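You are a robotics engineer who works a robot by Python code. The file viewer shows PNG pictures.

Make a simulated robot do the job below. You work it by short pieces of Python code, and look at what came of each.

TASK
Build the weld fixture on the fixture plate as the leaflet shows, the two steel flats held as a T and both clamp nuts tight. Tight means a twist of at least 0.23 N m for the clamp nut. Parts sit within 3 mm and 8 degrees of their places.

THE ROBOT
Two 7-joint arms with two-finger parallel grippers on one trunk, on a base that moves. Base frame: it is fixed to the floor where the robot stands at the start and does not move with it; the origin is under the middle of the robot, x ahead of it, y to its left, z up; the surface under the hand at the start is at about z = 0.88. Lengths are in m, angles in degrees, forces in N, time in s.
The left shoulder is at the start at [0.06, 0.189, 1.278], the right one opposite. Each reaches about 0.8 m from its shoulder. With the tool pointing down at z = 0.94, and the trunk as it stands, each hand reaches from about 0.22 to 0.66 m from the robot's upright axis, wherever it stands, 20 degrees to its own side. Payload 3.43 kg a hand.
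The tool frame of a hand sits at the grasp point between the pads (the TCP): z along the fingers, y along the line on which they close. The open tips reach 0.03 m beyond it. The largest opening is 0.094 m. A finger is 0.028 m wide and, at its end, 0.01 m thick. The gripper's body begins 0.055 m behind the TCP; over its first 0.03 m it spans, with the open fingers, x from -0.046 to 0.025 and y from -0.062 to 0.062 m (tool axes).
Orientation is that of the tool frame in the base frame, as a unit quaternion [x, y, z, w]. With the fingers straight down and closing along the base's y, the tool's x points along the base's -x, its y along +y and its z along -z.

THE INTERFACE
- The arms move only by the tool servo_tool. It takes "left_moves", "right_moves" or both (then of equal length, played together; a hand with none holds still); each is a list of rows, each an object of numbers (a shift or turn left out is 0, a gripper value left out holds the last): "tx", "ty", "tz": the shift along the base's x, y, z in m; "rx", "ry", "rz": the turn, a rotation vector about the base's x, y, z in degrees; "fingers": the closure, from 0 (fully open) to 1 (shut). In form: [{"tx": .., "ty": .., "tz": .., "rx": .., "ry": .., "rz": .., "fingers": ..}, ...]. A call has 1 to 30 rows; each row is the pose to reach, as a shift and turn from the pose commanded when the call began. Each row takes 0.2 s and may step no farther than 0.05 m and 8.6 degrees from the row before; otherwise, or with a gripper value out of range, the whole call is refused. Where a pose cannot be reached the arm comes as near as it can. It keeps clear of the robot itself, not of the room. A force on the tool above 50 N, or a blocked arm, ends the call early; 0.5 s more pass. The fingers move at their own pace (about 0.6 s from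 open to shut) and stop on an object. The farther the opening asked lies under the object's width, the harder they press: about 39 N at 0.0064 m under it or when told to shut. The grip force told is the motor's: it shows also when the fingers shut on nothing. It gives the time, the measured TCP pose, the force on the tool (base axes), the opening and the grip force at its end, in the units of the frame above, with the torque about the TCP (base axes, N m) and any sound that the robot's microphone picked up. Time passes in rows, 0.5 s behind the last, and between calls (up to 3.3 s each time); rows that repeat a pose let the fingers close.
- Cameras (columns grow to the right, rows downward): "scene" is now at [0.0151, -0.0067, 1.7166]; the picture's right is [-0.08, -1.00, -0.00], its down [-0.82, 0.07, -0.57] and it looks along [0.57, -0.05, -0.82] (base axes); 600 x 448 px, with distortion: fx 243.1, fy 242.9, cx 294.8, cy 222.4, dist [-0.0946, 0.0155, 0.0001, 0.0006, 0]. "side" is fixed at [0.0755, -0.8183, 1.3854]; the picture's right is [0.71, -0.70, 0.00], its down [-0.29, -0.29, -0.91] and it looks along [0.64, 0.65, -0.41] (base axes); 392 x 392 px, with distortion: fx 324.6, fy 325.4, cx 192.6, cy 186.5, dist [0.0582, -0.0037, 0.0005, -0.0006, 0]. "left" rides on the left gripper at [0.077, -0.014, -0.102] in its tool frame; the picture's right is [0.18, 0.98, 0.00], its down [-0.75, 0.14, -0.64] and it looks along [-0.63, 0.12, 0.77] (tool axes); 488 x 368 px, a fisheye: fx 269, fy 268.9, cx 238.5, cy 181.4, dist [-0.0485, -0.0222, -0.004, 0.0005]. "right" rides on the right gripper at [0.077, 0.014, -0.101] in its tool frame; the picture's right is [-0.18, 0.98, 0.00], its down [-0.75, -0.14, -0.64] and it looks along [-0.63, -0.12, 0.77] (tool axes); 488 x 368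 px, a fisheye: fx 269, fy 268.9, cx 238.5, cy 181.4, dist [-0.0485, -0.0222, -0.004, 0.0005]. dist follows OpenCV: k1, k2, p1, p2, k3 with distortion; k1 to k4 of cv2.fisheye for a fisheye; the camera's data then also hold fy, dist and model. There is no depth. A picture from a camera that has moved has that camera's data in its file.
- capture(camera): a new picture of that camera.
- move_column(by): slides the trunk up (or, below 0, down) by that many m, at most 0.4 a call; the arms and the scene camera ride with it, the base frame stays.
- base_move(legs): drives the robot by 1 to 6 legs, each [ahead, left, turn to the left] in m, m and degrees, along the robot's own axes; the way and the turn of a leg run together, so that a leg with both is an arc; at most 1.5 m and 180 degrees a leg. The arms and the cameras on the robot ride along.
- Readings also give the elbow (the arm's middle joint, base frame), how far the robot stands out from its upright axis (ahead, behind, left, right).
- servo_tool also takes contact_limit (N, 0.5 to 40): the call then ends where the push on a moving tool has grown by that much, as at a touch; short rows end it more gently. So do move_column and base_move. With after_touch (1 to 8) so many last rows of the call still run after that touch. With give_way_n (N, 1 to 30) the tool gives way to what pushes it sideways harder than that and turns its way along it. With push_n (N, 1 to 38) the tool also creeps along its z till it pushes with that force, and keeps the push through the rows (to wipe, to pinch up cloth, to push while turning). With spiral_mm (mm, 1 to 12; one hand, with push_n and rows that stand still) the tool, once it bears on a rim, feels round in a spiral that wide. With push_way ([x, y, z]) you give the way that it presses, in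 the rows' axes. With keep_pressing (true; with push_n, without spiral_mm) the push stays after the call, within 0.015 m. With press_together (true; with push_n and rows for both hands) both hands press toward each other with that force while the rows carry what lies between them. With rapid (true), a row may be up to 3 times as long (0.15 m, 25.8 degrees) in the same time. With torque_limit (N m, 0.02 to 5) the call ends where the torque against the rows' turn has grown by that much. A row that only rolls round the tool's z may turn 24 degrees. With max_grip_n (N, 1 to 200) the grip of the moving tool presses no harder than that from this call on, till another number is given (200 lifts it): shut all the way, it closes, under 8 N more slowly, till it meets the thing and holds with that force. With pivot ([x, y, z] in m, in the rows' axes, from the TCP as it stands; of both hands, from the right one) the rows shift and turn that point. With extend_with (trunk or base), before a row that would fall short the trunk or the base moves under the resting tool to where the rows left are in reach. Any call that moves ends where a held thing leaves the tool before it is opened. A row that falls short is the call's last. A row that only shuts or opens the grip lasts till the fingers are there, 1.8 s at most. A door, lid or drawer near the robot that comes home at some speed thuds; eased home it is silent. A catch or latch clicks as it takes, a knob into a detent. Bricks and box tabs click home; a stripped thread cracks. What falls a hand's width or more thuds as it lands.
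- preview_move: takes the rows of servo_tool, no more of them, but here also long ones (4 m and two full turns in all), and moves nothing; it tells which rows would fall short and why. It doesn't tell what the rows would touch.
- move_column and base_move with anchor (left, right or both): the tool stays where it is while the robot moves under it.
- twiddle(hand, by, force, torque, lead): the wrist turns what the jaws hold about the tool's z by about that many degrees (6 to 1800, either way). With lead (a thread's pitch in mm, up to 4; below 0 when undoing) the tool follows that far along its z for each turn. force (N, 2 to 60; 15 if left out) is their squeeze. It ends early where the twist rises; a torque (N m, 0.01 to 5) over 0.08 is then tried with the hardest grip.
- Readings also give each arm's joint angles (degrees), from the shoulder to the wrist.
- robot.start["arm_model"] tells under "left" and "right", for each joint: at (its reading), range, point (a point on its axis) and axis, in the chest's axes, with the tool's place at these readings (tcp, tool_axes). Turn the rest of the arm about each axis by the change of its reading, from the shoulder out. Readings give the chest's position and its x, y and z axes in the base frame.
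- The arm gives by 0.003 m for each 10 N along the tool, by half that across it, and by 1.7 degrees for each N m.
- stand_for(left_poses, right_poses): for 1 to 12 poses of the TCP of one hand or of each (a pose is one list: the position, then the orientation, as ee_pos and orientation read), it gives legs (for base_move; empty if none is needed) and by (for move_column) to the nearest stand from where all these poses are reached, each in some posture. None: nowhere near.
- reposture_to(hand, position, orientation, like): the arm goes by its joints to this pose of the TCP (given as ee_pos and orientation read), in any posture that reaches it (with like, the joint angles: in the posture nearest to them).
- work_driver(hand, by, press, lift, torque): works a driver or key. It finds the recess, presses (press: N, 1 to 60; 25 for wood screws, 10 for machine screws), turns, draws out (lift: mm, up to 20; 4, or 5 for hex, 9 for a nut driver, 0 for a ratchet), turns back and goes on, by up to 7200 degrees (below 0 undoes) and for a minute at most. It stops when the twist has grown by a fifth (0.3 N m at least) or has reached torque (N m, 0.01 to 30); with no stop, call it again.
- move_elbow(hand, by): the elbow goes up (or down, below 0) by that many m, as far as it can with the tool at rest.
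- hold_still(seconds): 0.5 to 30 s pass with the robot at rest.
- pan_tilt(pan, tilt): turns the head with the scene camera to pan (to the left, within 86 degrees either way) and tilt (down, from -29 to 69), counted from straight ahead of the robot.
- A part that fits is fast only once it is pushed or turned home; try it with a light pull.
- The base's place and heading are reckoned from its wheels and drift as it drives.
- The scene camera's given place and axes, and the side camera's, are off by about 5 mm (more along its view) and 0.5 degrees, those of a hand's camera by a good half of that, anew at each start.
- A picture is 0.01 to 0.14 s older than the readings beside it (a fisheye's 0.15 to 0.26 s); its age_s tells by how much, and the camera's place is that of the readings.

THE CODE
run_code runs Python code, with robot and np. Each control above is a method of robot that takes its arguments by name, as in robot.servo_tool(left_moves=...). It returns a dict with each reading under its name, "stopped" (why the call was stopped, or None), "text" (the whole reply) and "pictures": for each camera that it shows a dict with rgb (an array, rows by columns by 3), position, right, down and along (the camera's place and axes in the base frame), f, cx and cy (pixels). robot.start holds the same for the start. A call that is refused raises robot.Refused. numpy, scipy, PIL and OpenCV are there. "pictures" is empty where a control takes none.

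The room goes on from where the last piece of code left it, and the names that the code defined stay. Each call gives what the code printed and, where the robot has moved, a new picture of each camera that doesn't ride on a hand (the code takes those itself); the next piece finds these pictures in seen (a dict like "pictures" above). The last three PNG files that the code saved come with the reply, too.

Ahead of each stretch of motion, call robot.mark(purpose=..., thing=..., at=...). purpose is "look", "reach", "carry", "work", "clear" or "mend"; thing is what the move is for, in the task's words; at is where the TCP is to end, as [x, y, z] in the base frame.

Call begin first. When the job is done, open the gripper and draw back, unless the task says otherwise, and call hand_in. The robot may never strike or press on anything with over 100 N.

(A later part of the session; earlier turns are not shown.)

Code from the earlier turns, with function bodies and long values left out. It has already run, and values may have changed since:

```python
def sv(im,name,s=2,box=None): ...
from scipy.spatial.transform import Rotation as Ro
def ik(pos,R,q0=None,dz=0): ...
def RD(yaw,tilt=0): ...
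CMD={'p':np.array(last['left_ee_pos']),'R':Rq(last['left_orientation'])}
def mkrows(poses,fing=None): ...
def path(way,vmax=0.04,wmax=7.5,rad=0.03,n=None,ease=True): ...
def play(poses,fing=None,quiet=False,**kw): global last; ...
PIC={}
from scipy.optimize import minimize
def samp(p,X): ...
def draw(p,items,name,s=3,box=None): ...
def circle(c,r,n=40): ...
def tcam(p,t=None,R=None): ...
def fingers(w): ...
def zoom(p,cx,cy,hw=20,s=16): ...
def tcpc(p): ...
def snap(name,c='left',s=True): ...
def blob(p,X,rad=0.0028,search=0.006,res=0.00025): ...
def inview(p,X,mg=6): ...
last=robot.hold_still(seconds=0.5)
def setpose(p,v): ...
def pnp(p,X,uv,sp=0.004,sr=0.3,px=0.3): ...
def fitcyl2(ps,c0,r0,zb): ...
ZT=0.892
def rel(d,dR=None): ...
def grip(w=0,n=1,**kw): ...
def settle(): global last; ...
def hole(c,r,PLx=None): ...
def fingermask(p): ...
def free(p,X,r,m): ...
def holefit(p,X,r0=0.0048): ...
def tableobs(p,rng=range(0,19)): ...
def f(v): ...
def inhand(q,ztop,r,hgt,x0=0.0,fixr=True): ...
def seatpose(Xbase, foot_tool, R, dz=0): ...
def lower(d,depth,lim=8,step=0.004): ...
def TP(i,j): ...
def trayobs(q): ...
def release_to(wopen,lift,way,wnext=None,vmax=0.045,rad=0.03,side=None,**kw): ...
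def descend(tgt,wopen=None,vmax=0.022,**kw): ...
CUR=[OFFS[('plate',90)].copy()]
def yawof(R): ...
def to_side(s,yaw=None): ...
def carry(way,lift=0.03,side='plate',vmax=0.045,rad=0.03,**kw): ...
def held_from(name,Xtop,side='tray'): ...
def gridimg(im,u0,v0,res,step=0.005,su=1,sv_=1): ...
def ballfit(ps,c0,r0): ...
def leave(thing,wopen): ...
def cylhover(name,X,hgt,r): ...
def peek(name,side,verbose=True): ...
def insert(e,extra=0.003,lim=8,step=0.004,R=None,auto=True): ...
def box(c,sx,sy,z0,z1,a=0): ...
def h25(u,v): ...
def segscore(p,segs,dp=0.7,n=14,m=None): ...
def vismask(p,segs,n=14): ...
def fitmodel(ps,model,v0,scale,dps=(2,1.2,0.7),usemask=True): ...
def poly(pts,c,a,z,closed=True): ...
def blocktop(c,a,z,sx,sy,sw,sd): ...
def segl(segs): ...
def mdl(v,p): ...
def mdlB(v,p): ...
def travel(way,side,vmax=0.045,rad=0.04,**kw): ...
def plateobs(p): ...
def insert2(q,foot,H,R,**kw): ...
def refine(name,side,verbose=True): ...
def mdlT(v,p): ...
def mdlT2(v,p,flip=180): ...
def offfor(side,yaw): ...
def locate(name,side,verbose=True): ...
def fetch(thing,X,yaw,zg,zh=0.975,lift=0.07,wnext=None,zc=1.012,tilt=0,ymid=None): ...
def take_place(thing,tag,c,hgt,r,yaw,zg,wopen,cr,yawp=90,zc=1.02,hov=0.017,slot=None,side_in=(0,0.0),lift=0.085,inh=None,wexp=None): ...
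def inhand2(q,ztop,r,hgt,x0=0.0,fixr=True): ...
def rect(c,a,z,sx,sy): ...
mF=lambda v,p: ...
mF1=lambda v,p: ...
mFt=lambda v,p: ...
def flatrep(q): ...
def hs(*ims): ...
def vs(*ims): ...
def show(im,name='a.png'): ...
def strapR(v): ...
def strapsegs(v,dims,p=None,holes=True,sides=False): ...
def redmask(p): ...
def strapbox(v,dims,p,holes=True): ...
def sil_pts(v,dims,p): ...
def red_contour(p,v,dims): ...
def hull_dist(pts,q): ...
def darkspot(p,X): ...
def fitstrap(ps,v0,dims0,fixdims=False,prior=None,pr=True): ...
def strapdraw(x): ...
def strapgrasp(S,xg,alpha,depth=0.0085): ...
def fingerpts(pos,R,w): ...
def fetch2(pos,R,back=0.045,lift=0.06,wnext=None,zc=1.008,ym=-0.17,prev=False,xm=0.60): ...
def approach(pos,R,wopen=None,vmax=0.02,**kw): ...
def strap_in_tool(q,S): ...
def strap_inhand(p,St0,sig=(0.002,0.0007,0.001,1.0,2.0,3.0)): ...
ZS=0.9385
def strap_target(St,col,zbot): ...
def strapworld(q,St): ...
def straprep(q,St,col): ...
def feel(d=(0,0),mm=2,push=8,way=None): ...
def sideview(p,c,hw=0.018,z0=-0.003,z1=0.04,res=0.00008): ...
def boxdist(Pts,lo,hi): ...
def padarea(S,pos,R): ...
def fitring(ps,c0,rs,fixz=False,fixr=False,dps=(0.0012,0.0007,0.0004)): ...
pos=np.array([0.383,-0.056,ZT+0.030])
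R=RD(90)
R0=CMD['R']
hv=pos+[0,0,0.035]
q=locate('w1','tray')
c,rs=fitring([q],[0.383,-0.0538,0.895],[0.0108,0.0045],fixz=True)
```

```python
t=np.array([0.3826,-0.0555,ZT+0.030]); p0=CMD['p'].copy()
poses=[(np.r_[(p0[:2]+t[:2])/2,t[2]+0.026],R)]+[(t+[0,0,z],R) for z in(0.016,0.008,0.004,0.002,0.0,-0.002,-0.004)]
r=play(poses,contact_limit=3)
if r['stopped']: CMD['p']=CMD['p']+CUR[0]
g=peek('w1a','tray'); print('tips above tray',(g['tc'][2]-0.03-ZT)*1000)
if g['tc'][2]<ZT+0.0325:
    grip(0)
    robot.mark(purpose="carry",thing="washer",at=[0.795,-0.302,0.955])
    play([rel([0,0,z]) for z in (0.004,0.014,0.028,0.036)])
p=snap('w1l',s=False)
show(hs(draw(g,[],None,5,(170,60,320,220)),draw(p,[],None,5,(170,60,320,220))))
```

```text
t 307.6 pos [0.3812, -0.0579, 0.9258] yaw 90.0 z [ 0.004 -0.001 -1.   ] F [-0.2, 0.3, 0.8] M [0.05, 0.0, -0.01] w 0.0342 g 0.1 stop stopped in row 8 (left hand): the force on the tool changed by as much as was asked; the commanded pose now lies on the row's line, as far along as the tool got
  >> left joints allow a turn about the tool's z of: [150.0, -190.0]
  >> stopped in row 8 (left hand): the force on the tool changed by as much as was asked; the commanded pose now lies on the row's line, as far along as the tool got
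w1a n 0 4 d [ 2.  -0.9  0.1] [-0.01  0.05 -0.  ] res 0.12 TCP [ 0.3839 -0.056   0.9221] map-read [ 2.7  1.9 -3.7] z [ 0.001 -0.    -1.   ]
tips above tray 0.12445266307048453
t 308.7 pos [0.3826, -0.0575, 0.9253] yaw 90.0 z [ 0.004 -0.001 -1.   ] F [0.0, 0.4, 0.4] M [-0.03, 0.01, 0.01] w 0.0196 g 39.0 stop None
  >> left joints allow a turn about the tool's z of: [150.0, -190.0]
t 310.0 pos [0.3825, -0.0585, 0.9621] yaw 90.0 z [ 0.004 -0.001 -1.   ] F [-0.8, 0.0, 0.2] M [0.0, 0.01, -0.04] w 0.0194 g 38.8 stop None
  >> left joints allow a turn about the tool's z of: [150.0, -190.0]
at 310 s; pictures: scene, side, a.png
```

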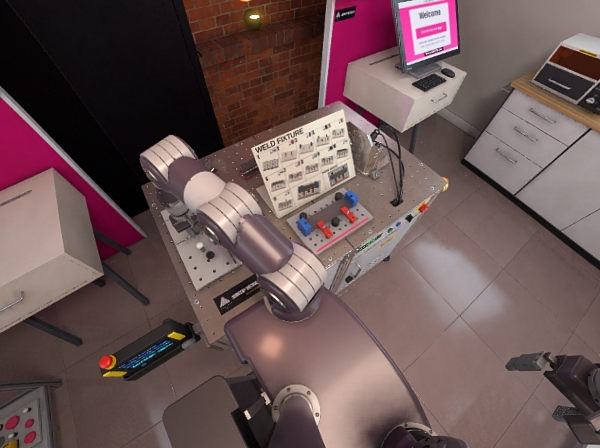

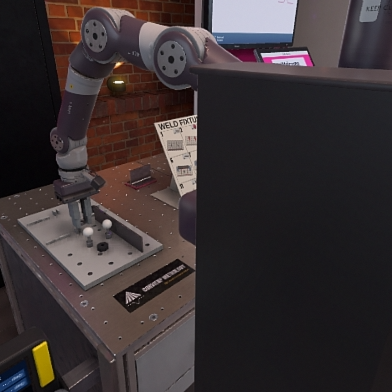

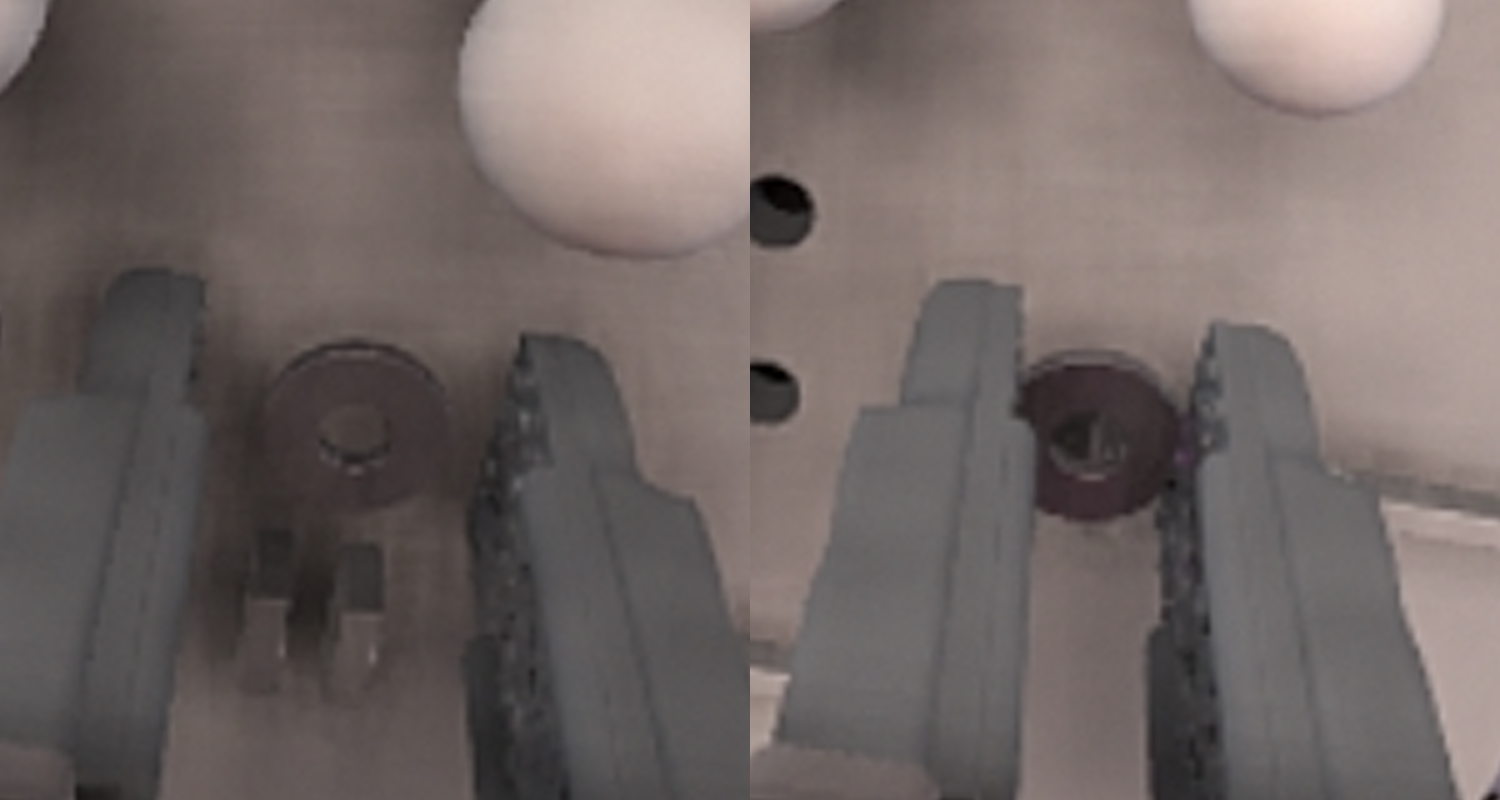

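```python
def washer_inhand(p,c0,Rn=None,free_z=False):
    c=tcam(p); Rn=Rn or Ro.identity(); c0=np.array(c0,float)
    def ring(cc,r,an,dr):
        d=Rn.apply(np.stack([np.cos(an),np.sin(an),0*an],1)); return np.mean(np.sqrt(np.linalg.norm(samp(c,cc+d*(r-dr))-samp(c,cc+d*(r+dr)),axis=1)))
    far=np.pi+np.linspace(-0.7,0.7,14); near=np.linspace(-0.8,0.8,14)
    def f(v,dr):
        cc=c0+Rn.apply([v[0],v[1],0])*1e-3
        return -(ring(cc,0.011,far,dr)+ring(cc+Rn.apply([0,0,0.003]),0.011,near,dr)+1.2*ring(cc,0.0045,np.linspace(-1.7,1.7,24),dr)+0.5*ring(cc+Rn.apply([0,0,0.003]),0.0045,np.pi+np.linspace(-1,1,12),dr))
    v=np.zeros(2)
    for dr in(0.001,0.0006,0.0004): v=minimize(f,v,args=(dr,),method='Nelder-Mead',options=dict(initial_simplex=v+np.vstack([np.zeros(2),np.eye(2)*0.5]),xatol=0.01,fatol=1e-4)).x
    return c0+Rn.apply([v[0],v[1],0])*1e-3
Wt=washer_inhand(p,[-0.002,0,0.027]); print(Wt.round(4))
Wf=Wt+[0,0,0.003]; Hs=np.r_[hole(3,2)[:2],ZS]; tp=seatpose(Hs,Wf,RD(90),0.006)
travel([([0.388,-0.062,1.0],RD(90)),([0.58,-0.22,1.008],RD(90)),([tp[0][0]-0.003,tp[0][1],0.998],RD(90)),tp],'plate',rad=0.03)
settle(); q=locate('w1h','plate')
Wt=washer_inhand(q,Wt); print(Wt.round(4)); Wf=Wt+[0,0,0.003]
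e=q['tc']+q['Rc'].apply(Wf)-Hs; print('hole-stud',(e*1000).round(1))
cw=q['tc']+q['Rc'].apply(Wt)
show(hs(draw(q,[circle(cw,0.011),circle(cw,0.0045),circle(Hs,0.004)],None,5,(170,50,320,210)),draw(q,[],None,5,(170,50,320,210))))
```

```text
[-0.0039  0.      0.027 ]
t 313.8 pos [0.7967, -0.3041, 0.9783] yaw 90.0 z [ 0.001 -0.001 -1.   ] F [0.7, 0.9, 0.2] M [0.01, -0.02, 0.05] w 0.0194 g 39.3 stop None
  >> left joints allow a turn about the tool's z of: [220.0, -110.0]
w1h n 9 19 d [ 1.3 -5.   0.5] [ 0.23  0.06 -0.12] res 0.23 TCP [ 0.7971 -0.3059  0.9749] map-read [ 0.4 -1.7 -3.5] z [ 0.001  0.003 -1.   ]
[-0.0038 -0.0001  0.027 ]
hole-stud [ 2.7 -1.   6.5]
at 314 s; pictures: scene, side, a.png
```

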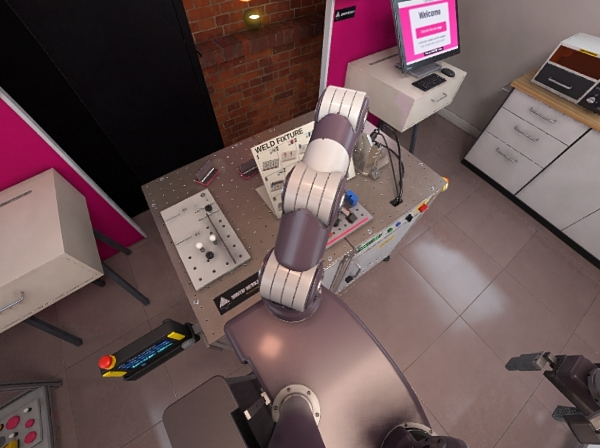

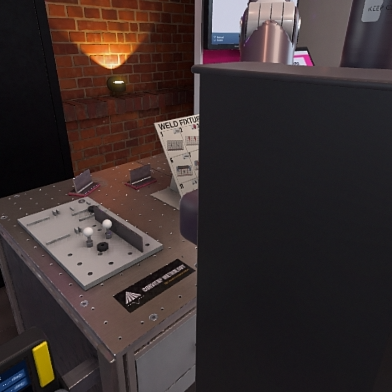

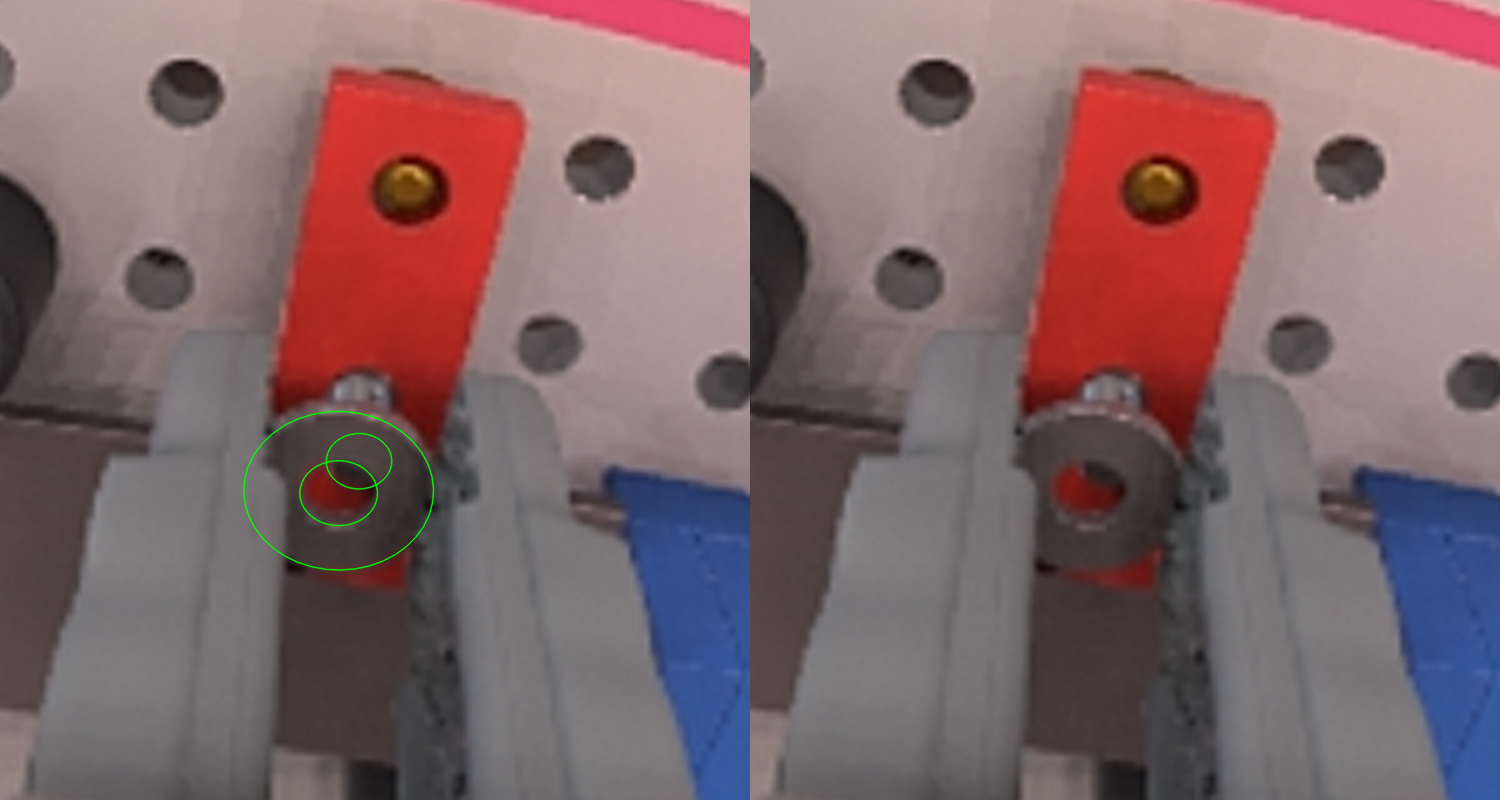

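```python
def wrep(q,Wf,Hs):
    e=q['tc']+q['Rc'].apply(Wf)-Hs; print('hole-stud',(e*1000).round(1)); return e
play([rel([-e[0]*0.8,-e[1]*0.8,-0.002]),rel([-e[0],-e[1],-e[2]+0.002])]); settle()
q=locate('w1i','plate'); e=wrep(q,Wf,Hs); i1=draw(q,[circle(Hs,0.004)],None,5,(170,50,320,210))
if np.linalg.norm(e[:2])<1.3e-3:
    d=-np.r_[e[:2],0]; dep=e[2]+0.015+0.002
    poses=[rel(d+[0,0,-0.0005])]+[rel(d+[0,0,-z]) for z in np.linspace(0.003,dep,6)]
    z0=last['left_ee_pos'][2]; r=play(poses,contact_limit=3); print('sank',z0-r['left_ee_pos'][2])
    if r['stopped']: CMD['p']=CMD['p']+CUR[0]
    q=peek('w1j','plate'); e=wrep(q,Wf,Hs)
show(hs(i1,draw(q,[],None,5,(170,50,320,210))))
```

```text
t 315.2 pos [0.7916, -0.3029, 0.9738] yaw 90.0 z [ 0.001 -0.001 -1.   ] F [-0.2, 1.1, -0.1] M [-0.02, -0.03, 0.0] w 0.0194 g 39.0 stop None
  >> left joints allow a turn about the tool's z of: [220.0, -120.0]
w1i n 10 17 d [ 1.3 -3.9 -0.2] [ 0.23  0.16 -0.06] res 0.18 TCP [ 0.7929 -0.3041  0.9695] map-read [ 1.2 -1.1 -4.3] z [ 0.     0.002 -1.   ]
hole-stud [-1.6  0.8  1. ]
at 316 s; pictures: scene, side, a.png
```

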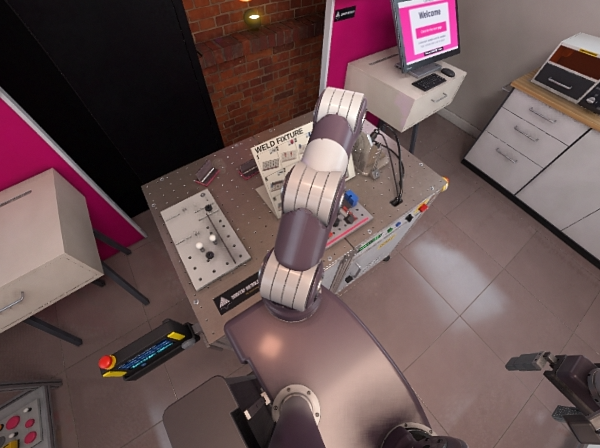

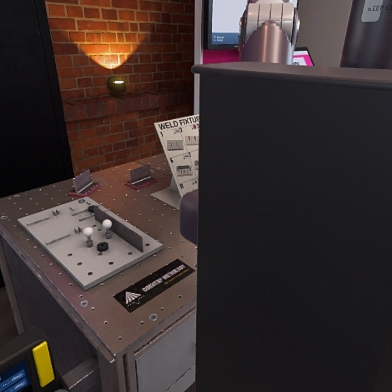

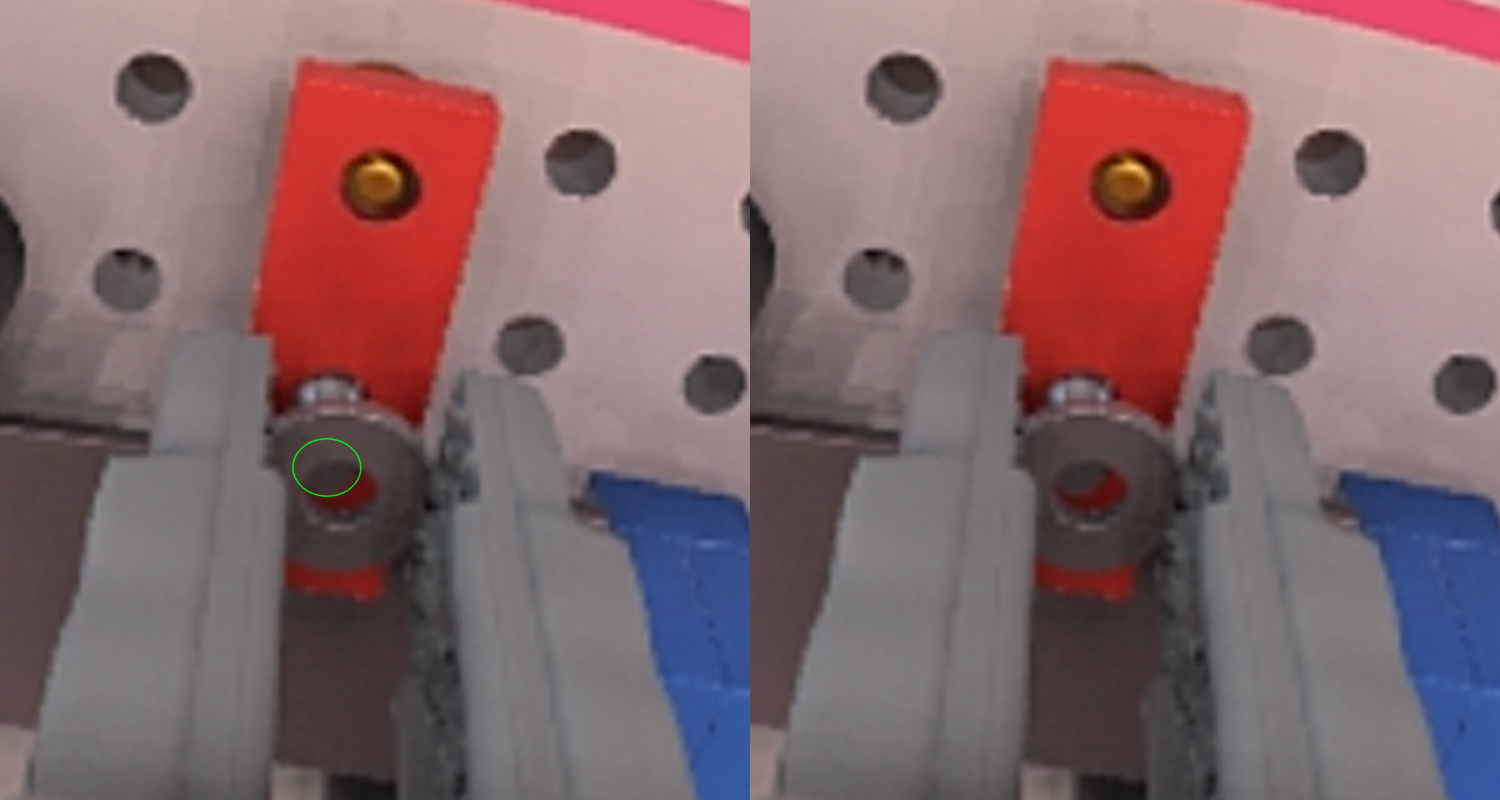

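```python
play([rel([0.0009,-0.0005,0.0])]); settle()
q=locate('w1k','plate'); e=wrep(q,Wf,Hs); i1=draw(q,[circle(Hs,0.004)],None,5,(170,50,320,210))
def thread_down(e,depth,lim=3,gain=0.6,n=6):
    d=-np.r_[e[:2],0]*gain
    poses=[rel(d+[0,0,-z]) for z in np.linspace(0.001,depth,n)]
    z0=last['left_ee_pos'][2]; r=play(poses,contact_limit=lim); print('sank %.1f'%((z0-r['left_ee_pos'][2])*1000))
    if r['stopped']: CMD['p']=CMD['p']+CUR[0]
if np.linalg.norm(e[:2])<0.8e-3:
    thread_down(e,e[2]+0.017)
    q=peek('w1j','plate'); e=wrep(q,Wf,Hs)
show(hs(i1,draw(q,[],None,5,(170,50,320,210))))
```

```text
t 316.2 pos [0.7924, -0.3024, 0.9733] yaw 90.0 z [ 0.001 -0.001 -1.   ] F [-1.4, 0.0, -0.9] M [0.03, 0.02, 0.01] w 0.0194 g 38.7 stop None
  >> left joints allow a turn about the tool's z of: [220.0, -120.0]
w1k n 10 16 d [ 0.9 -3.6 -1.4] [ 0.14  0.14 -0.12] res 0.16 TCP [ 0.7943 -0.3035  0.9694] map-read [ 2.1 -1.1 -3.9] z [ 0.     0.003 -1.   ]
hole-stud [-0.2  1.4  0.9]
at 317 s; pictures: scene, side, a.png
```

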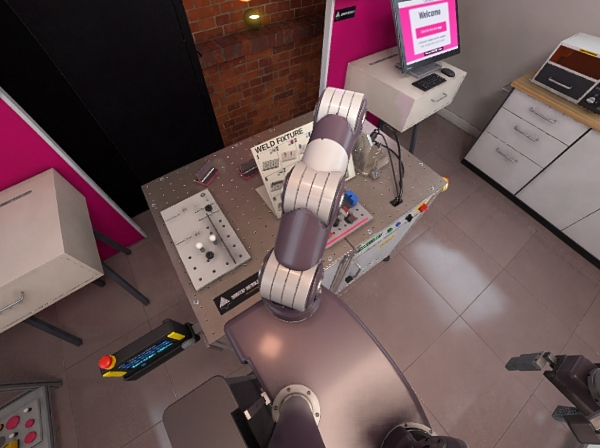

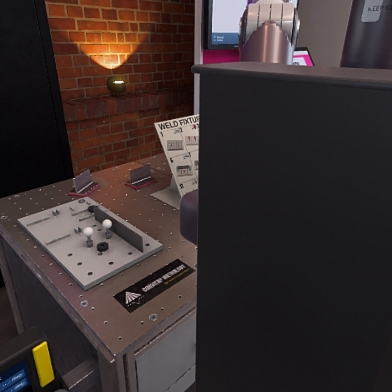

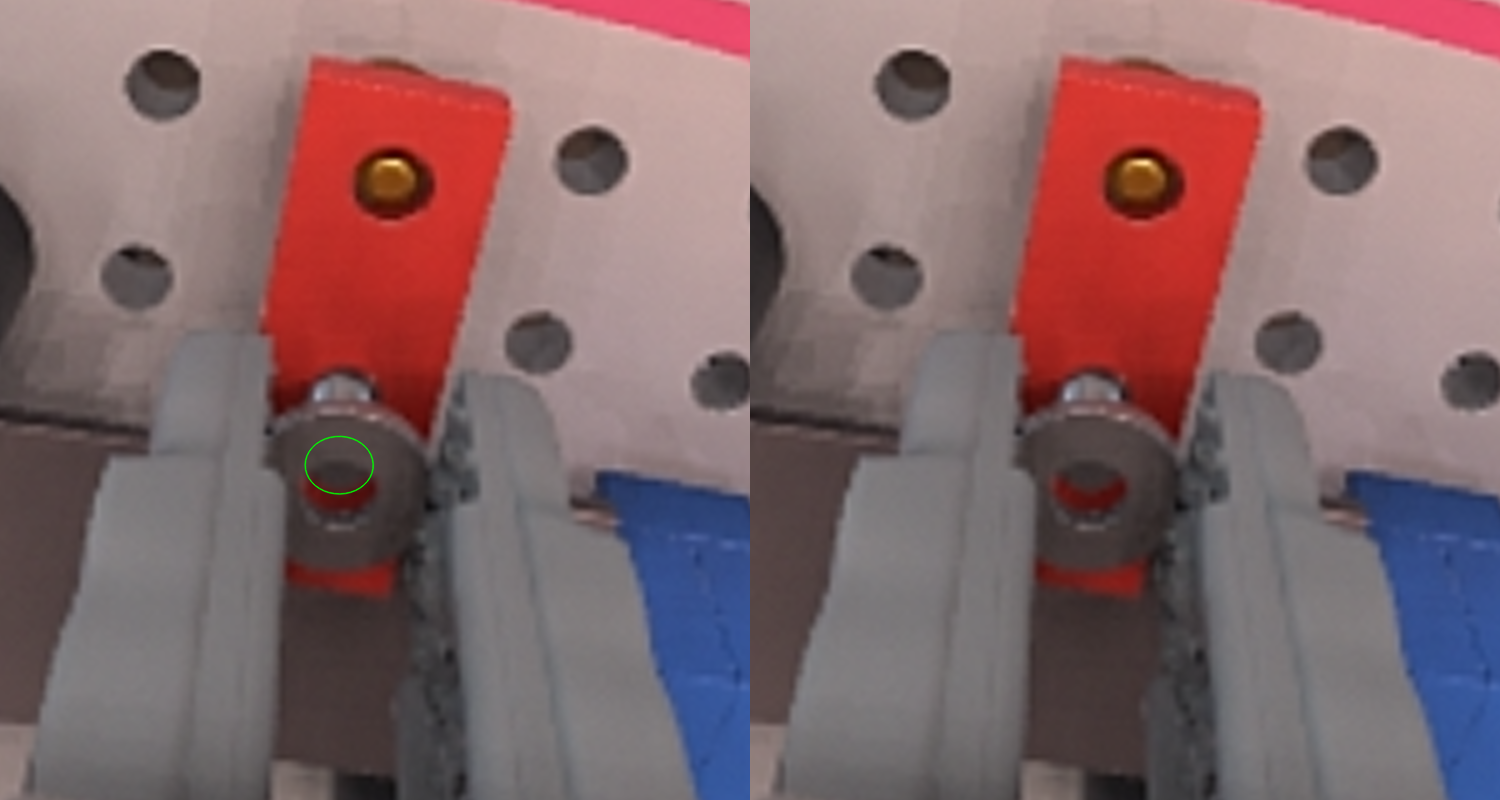

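```python
d=np.array([0.0002,-0.0012,0])
poses=[rel(d)]+[rel(d+[0,0,-z]) for z in np.linspace(0.001,0.018,7)]
z0=last['left_ee_pos'][2]; r=play(poses,contact_limit=3); print('sank %.1f'%((z0-r['left_ee_pos'][2])*1000))
if r['stopped']: CMD['p']=CMD['p']+CUR[0]
q=peek('w1j','plate'); e=wrep(q,Wf,Hs)
show(hs(draw(q,[circle(Hs,0.004)],None,5,(170,50,320,210)),draw(q,[],None,5,(170,50,320,210))))
```

```text
t 318.1 pos [0.7948, -0.3052, 0.9707] yaw 90.0 z [ 0.001 -0.001 -1.   ] F [0.2, 0.4, 0.1] M [-0.01, 0.01, -0.03] w 0.0194 g 38.8 stop stopped in row 4 (left hand): the force on the tool changed by as much as was asked; the commanded pose now lies on the row's line, as far along as the tool got
  >> left joints allow a turn about the tool's z of: [220.0, -120.0]
  >> stopped in row 4 (left hand): the force on the tool changed by as much as was asked; the commanded pose now lies on the row's line, as far along as the tool got
sank 2.6
w1j n 10 16 d [ 2.3 -3.  -0.9] [ 0.18  0.05 -0.01] res 0.19 TCP [ 0.7949 -0.3043  0.9672] map-read [ 0.1  0.9 -3.5] z [-0.     0.003 -1.   ]
hole-stud [ 0.4  0.6 -1.3]
at 318 s; pictures: scene, side, a.png
```

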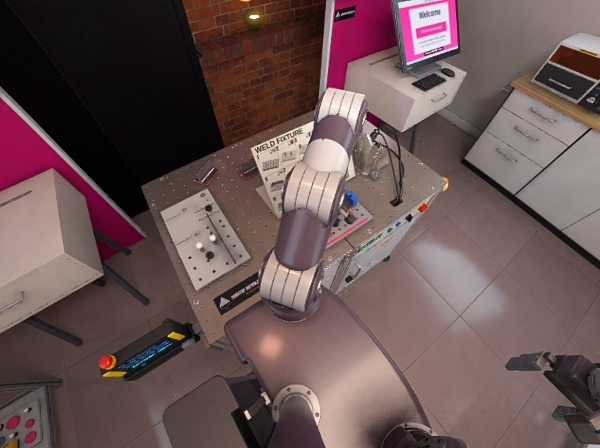

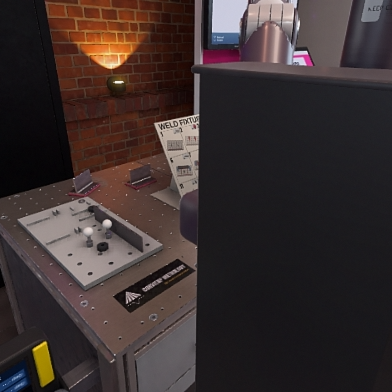

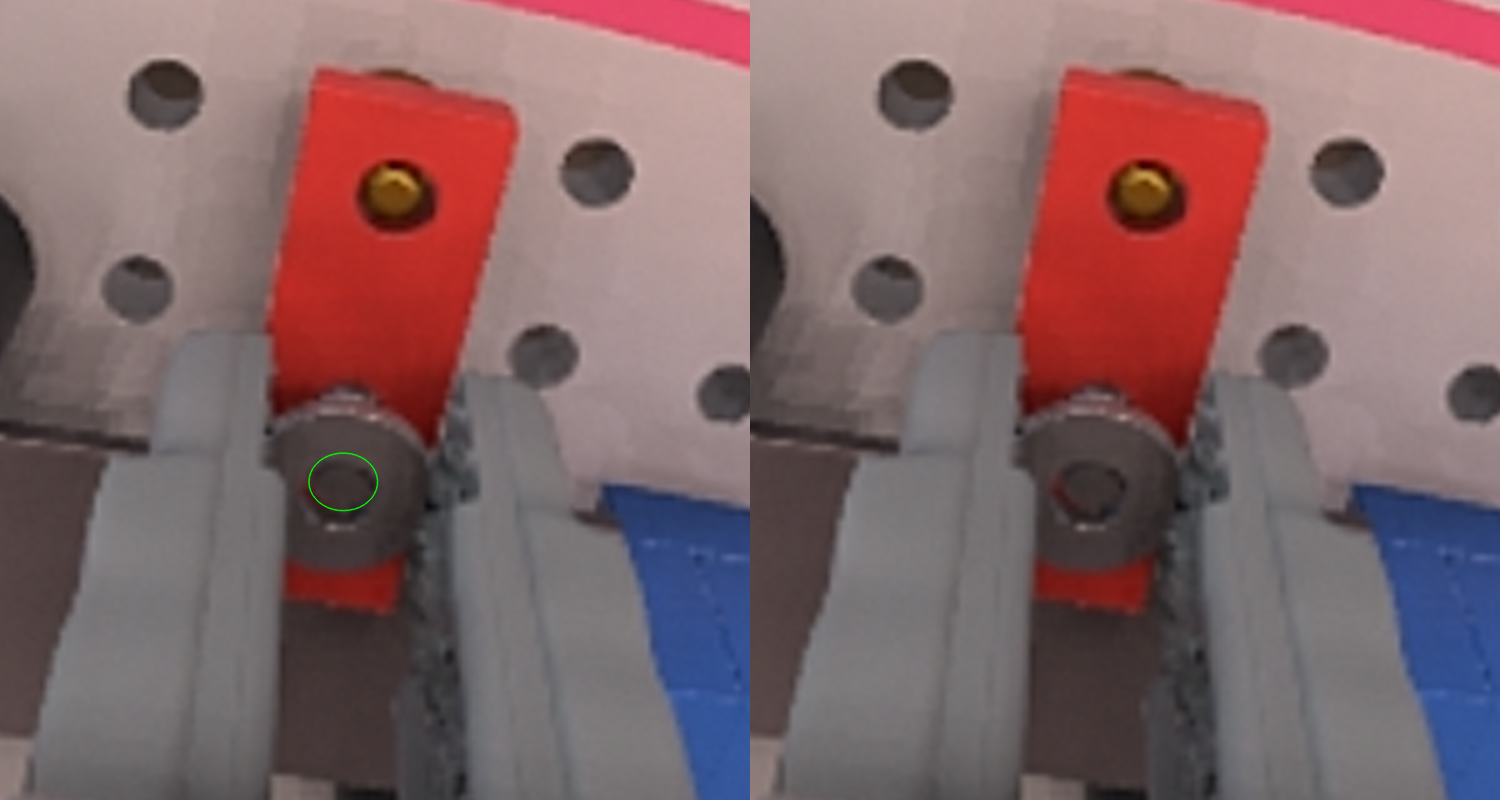

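```python
def pushdown(d=(0,0),push=4,n=8,way=None):
    t=rel([d[0],d[1],0]); z0=last['left_ee_pos'][2]; kw={} if way is None else dict(push_way=way)
    r=play([t]*n,push_n=push,**kw); CMD['p']=CMD['p']+CUR[0]; print('sank %.1f'%((z0-r['left_ee_pos'][2])*1000))
pushdown((-0.0005,-0.0007))
q=peek('w1m','plate'); e=wrep(q,Wf,Hs)
show(hs(draw(q,[circle(Hs,0.004)],None,5,(170,50,320,210)),draw(q,[],None,5,(170,50,320,210))))
```

```text
t 320.1 pos [0.7936, -0.3046, 0.9667] yaw 90.0 z [ 0.003  0.    -1.   ] F [0.5, 3.1, 1.4] M [0.1, 0.0, -0.01] w 0.0194 g 39.0 stop None
  >> left joints allow a turn about the tool's z of: [230.0, -120.0]
sank 4.0
w1m n 10 16 d [ 0.5 -5.3 -0.1] [ 0.24  0.11 -0.15] res 0.21 TCP [ 0.7942 -0.3044  0.9644] map-read [ 0.6  0.2 -2.3] z [ 0.002  0.004 -1.   ]
hole-stud [-0.2  0.6 -4.1]
at 320 s; pictures: scene, side, a.png
```

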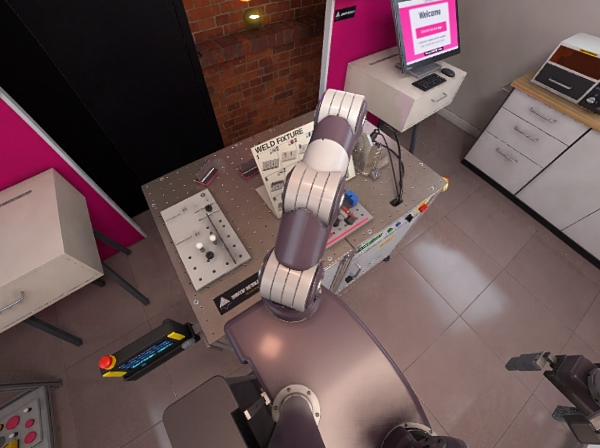

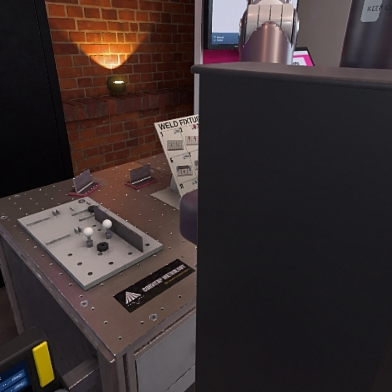

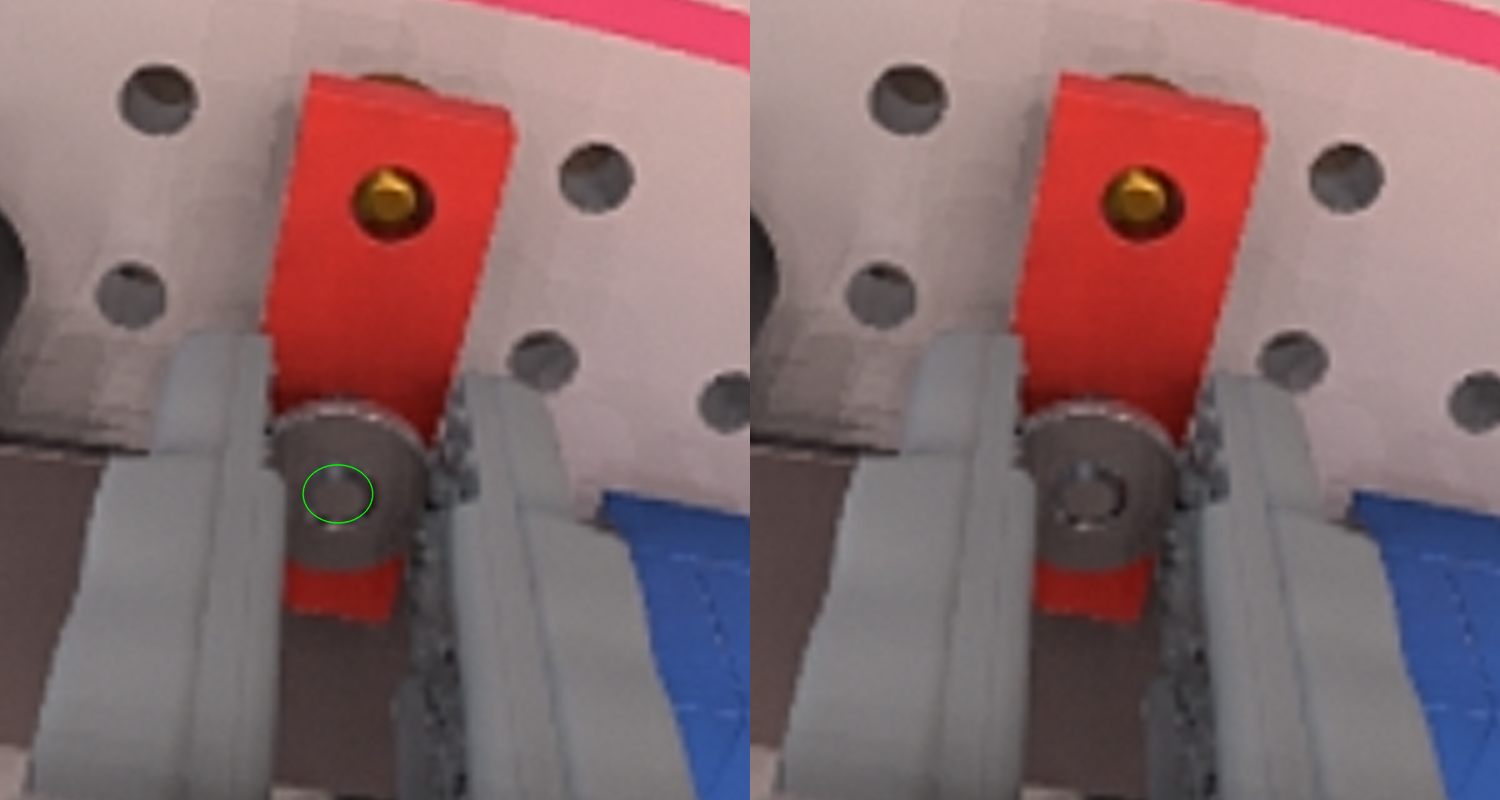

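```python
d=np.array([0.0001,0.0006,0])
poses=[rel(d+[0,0,-z]) for z in np.linspace(0.001,0.0125,5)]
z0=last['left_ee_pos'][2]; r=play(poses,contact_limit=5); print('sank %.1f'%((z0-r['left_ee_pos'][2])*1000))
if r['stopped']: CMD['p']=CMD['p']+CUR[0]
q=peek('w1n','plate'); e=wrep(q,Wf,Hs)
show(hs(draw(q,[circle(Hs,0.004)],None,5,(170,50,320,210)),draw(q,[],None,5,(170,50,320,210))))
```

```text
t 321.9 pos [0.7921, -0.3042, 0.9574] yaw 90.0 z [ 0.003  0.    -1.   ] F [0.1, 2.1, 0.5] M [0.07, 0.02, 0.02] w 0.0194 g 39.0 stop stopped in row 5 (left hand): the force on the tool changed by as much as was asked; the commanded pose now lies on the row's line, as far along as the tool got
  >> left joints allow a turn about the tool's z of: [230.0, -120.0]
  >> stopped in row 5 (left hand): the force on the tool changed by as much as was asked; the commanded pose now lies on the row's line, as far along as the tool got
sank 9.3
w1n n 9 16 d [ 1.7 -5.  -0.7] [ 0.18  0.09 -0.08] res 0.17 TCP [ 0.7943 -0.3044  0.9531] map-read [ 2.2 -0.2 -4.3] z [ 0.001  0.004 -1.   ]
hole-stud [ -0.2   0.6 -15.3]
at 322 s; pictures: scene, side, a.png
```

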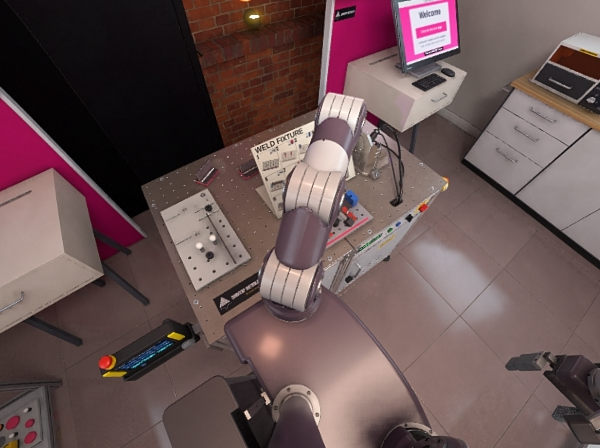

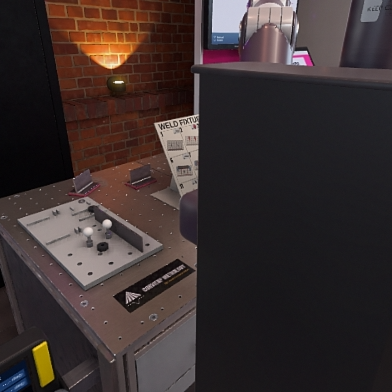

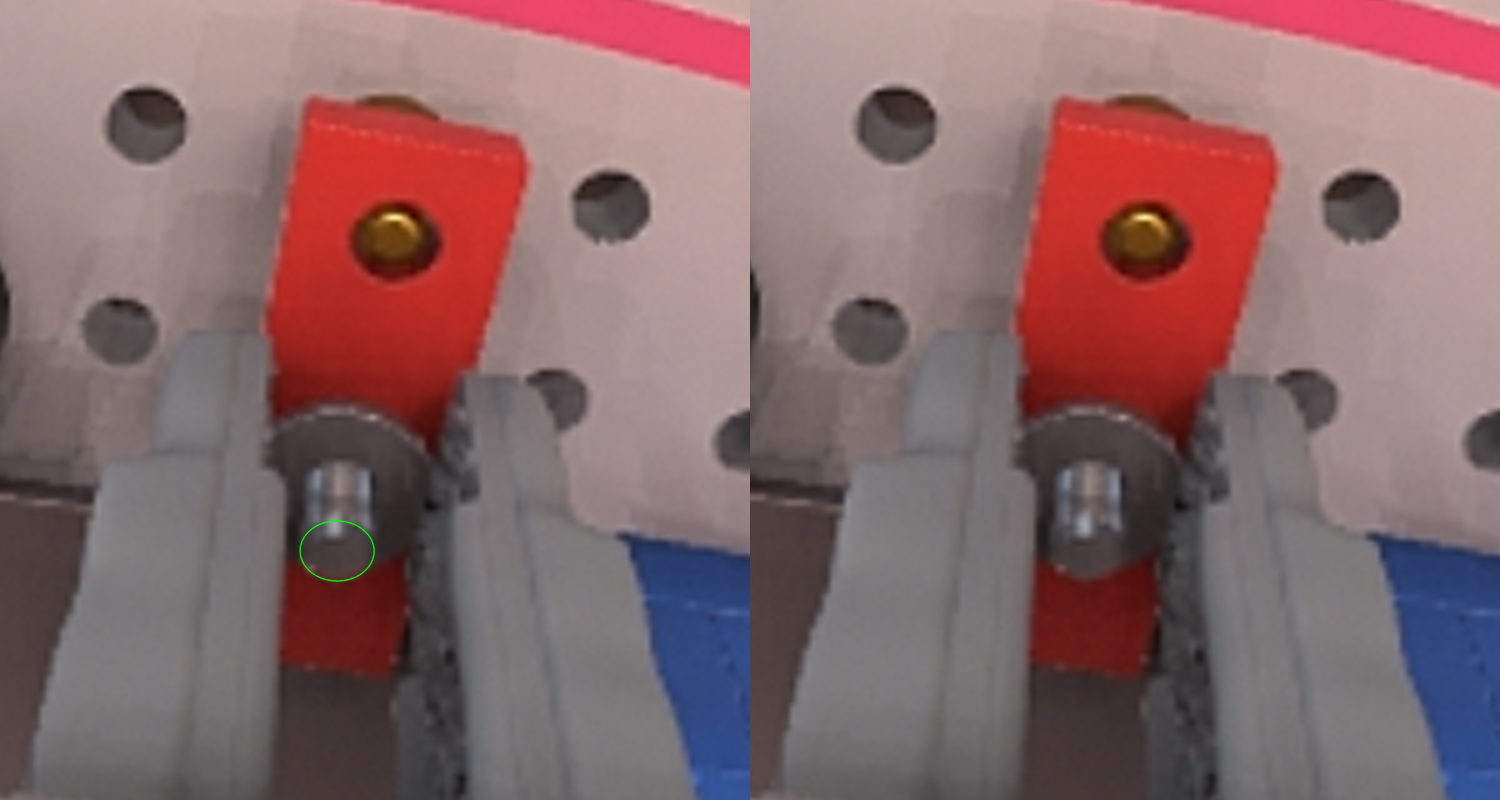

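```python
import linecache
ro=offfor('tray',90)
W2=np.array([0.4788,0.1372,ZT])
def wpose(W,yaw,t,off=0.003,clr=0.0):
    R=RD(yaw,t); corner=R.apply([0.014,0,0.030]); u=np.array([np.cos(np.radians(yaw)),np.sin(np.radians(yaw)),0])
    return np.array(W)-u*off-corner+[0,0,clr],R
for dz in (0,-0.05,-0.1,-0.15):
    for t in (10,12,14,16,18,20):
        pos,R=wpose(W2,92,t)
        r=ik(pos-ro,R,[95,60,0,30,0,60,0],dz)
        print(dz,t,pos.round(4),r)
ps=robot.capture(camera='side')['pictures']['side']; pc=robot.capture(camera='scene')['pictures']['scene']
sv(ps,'a.png',2.5); sv(pc,'b.png',2)
print([k for k in PIC][-60:])
```

```text
0 10 [0.4786 0.1428 0.924 ] (array([ 93.8, 104.6, -12.4,  19.6,   0.5,  53.9,  -2.4]), np.float64(15.9), np.float64(4.1))
0 12 [0.4786 0.1417 0.9243] (array([ 93.8, 104.8, -12.4,  19.6,   0.6,  52.8,  -2.5]), np.float64(11.9), np.float64(3.0))
0 14 [0.4787 0.1405 0.9245] (array([ 93.9, 104.9, -12.4,  19.6,   0.7,  51.7,  -2.6]), np.float64(7.8), np.float64(2.0))
0 16 [0.4787 0.1394 0.9247] (array([ 93.9, 105.1, -12.4,  19.6,   0.8,  50.6,  -2.7]), np.float64(3.8), np.float64(0.9))
0 18 [0.4788 0.1382 0.9249] (array([ 93.9, 101.1,  -6.9,  20.2,   1. ,  47.6,  -2.8]), np.float64(0.0), np.float64(0.0))
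0 20 [0.4788 0.1371 0.925 ] (array([94. , 90.8,  4.9, 24.4,  1.3, 39.7, -3.2]), np.float64(0.0), np.float64(0.0))
-0.05 10 [0.4786 0.1428 0.924 ] (array([ 93.8,  96.1, -12.4,  28. ,   0.5,  55. ,  -2.4]), np.float64(9.7), np.float64(3.2))
-0.05 12 [0.4786 0.1417 0.9243] (array([ 93.8,  96.8, -12.4,  26.6,   0.6,  55. ,  -2.5]), np.float64(5.9), np.float64(1.9))
-0.05 14 [0.4787 0.1405 0.9245] (array([ 93.9,  97.5, -12.4,  25.2,   0.7,  55. ,  -2.5]), np.float64(2.0), np.float64(0.6))
-0.05 16 [0.4787 0.1394 0.9247] (array([93.9, 89.1,  0.3, 23.8,  0.8, 50.8, -2.7]), np.float64(0.0), np.float64(0.0))
-0.05 18 [0.4788 0.1382 0.9249] (array([93.9, 82.4,  7. , 28.2,  1. , 44.3, -2.9]), np.float64(0.0), np.float64(0.0))
-0.05 20 [0.4788 0.1371 0.925 ] (array([94. , 78. , 11.3, 31.6,  1.3, 39. , -3.2]), np.float64(0.0), np.float64(0.0))
-0.1 10 [0.4786 0.1428 0.924 ] (array([ 93.8,  87.4, -12.4,  36.6,   0.5,  55. ,  -2.4]), np.float64(8.0), np.float64(3.2))
-0.1 12 [0.4786 0.1417 0.9243] (array([ 93.8,  87.8, -12.4,  35.7,   0.6,  55. ,  -2.5]), np.float64(4.4), np.float64(1.7))
-0.1 14 [0.4787 0.1405 0.9245] (array([ 93.9,  88.3, -12.3,  34.7,   0.7,  55. ,  -2.5]), np.float64(0.7), np.float64(0.3))
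-0.1 16 [0.4787 0.1394 0.9247] (array([93.9, 78.1,  5.2, 29.3,  0.8, 51.4, -2.7]), np.float64(0.0), np.float64(0.0))
-0.1 18 [0.4788 0.1382 0.9249] (array([93.9, 73.3,  9.5, 33.2,  1. , 45.9, -2.9]), np.float64(0.0), np.float64(0.0))
-0.1 20 [0.4788 0.1371 0.925 ] (array([94. , 69.6, 12.8, 36.5,  1.2, 41. , -3.1]), np.float64(0.0), np.float64(0.0))
-0.15 10 [0.4786 0.1428 0.924 ] (array([ 93.8,  79.5, -12.4,  43.6,   0.5,  55. ,  -2.4]), np.float64(9.1), np.float64(4.1))
-0.15 12 [0.4786 0.1417 0.9243] (array([ 93.8,  79.8, -12.4,  42.9,   0.6,  55. ,  -2.5]), np.float64(5.7), np.float64(2.5))
-0.15 14 [0.4787 0.1405 0.9245] (array([ 93.9,  80.1, -12.4,  42.2,   0.7,  55. ,  -2.5]), np.float64(2.2), np.float64(1.0))
-0.15 16 [0.4787 0.1394 0.9247] (array([93.9, 71.7,  5.5, 32. ,  0.8, 54.8, -2.6]), np.float64(0.0), np.float64(0.0))
-0.15 18 [0.4788 0.1382 0.9249] (array([93.9, 67.3,  9.2, 36. ,  0.9, 49.5, -2.8]), np.float64(0.0), np.float64(0.0))
-0.15 20 [0.4788 0.1371 0.925 ] (array([94. , 63.7, 12.2, 39.4,  1.1, 44.7, -3. ]), np.float64(0.0), np.float64(0.0))
['f1', 'f1r', 'f1g', 'f1gr', 'f1l', 'f1h', 'f1hr', 'f2h', 'f2hr', 'f3h', 'f3hr', 's1', 's1r', 's1a', 's1ar', 's1l', 's1h', 's1hr', 's1i', 's1ir', 's1j', 's1jr', 's1k', 's1kr', 's2', 's2r', 's2a', 's2ar', 's2g', 's2gr', 's2l', 's2h', 's2hr', 's2i', 's2ir', 's2j', 's2jr', 's2k', 's2kr', 's2m', 's2mr', 's2n', 's2nr', 'w1', 'w1r', 'w1a', 'w1ar', 'w1l', 'w1h', 'w1hr', 'w1i', 'w1ir', 'w1k', 'w1kr', 'w1j', 'w1jr', 'w1m', 'w1mr', 'w1n', 'w1nr']
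at 322 s; pictures: a.png, b.png
```

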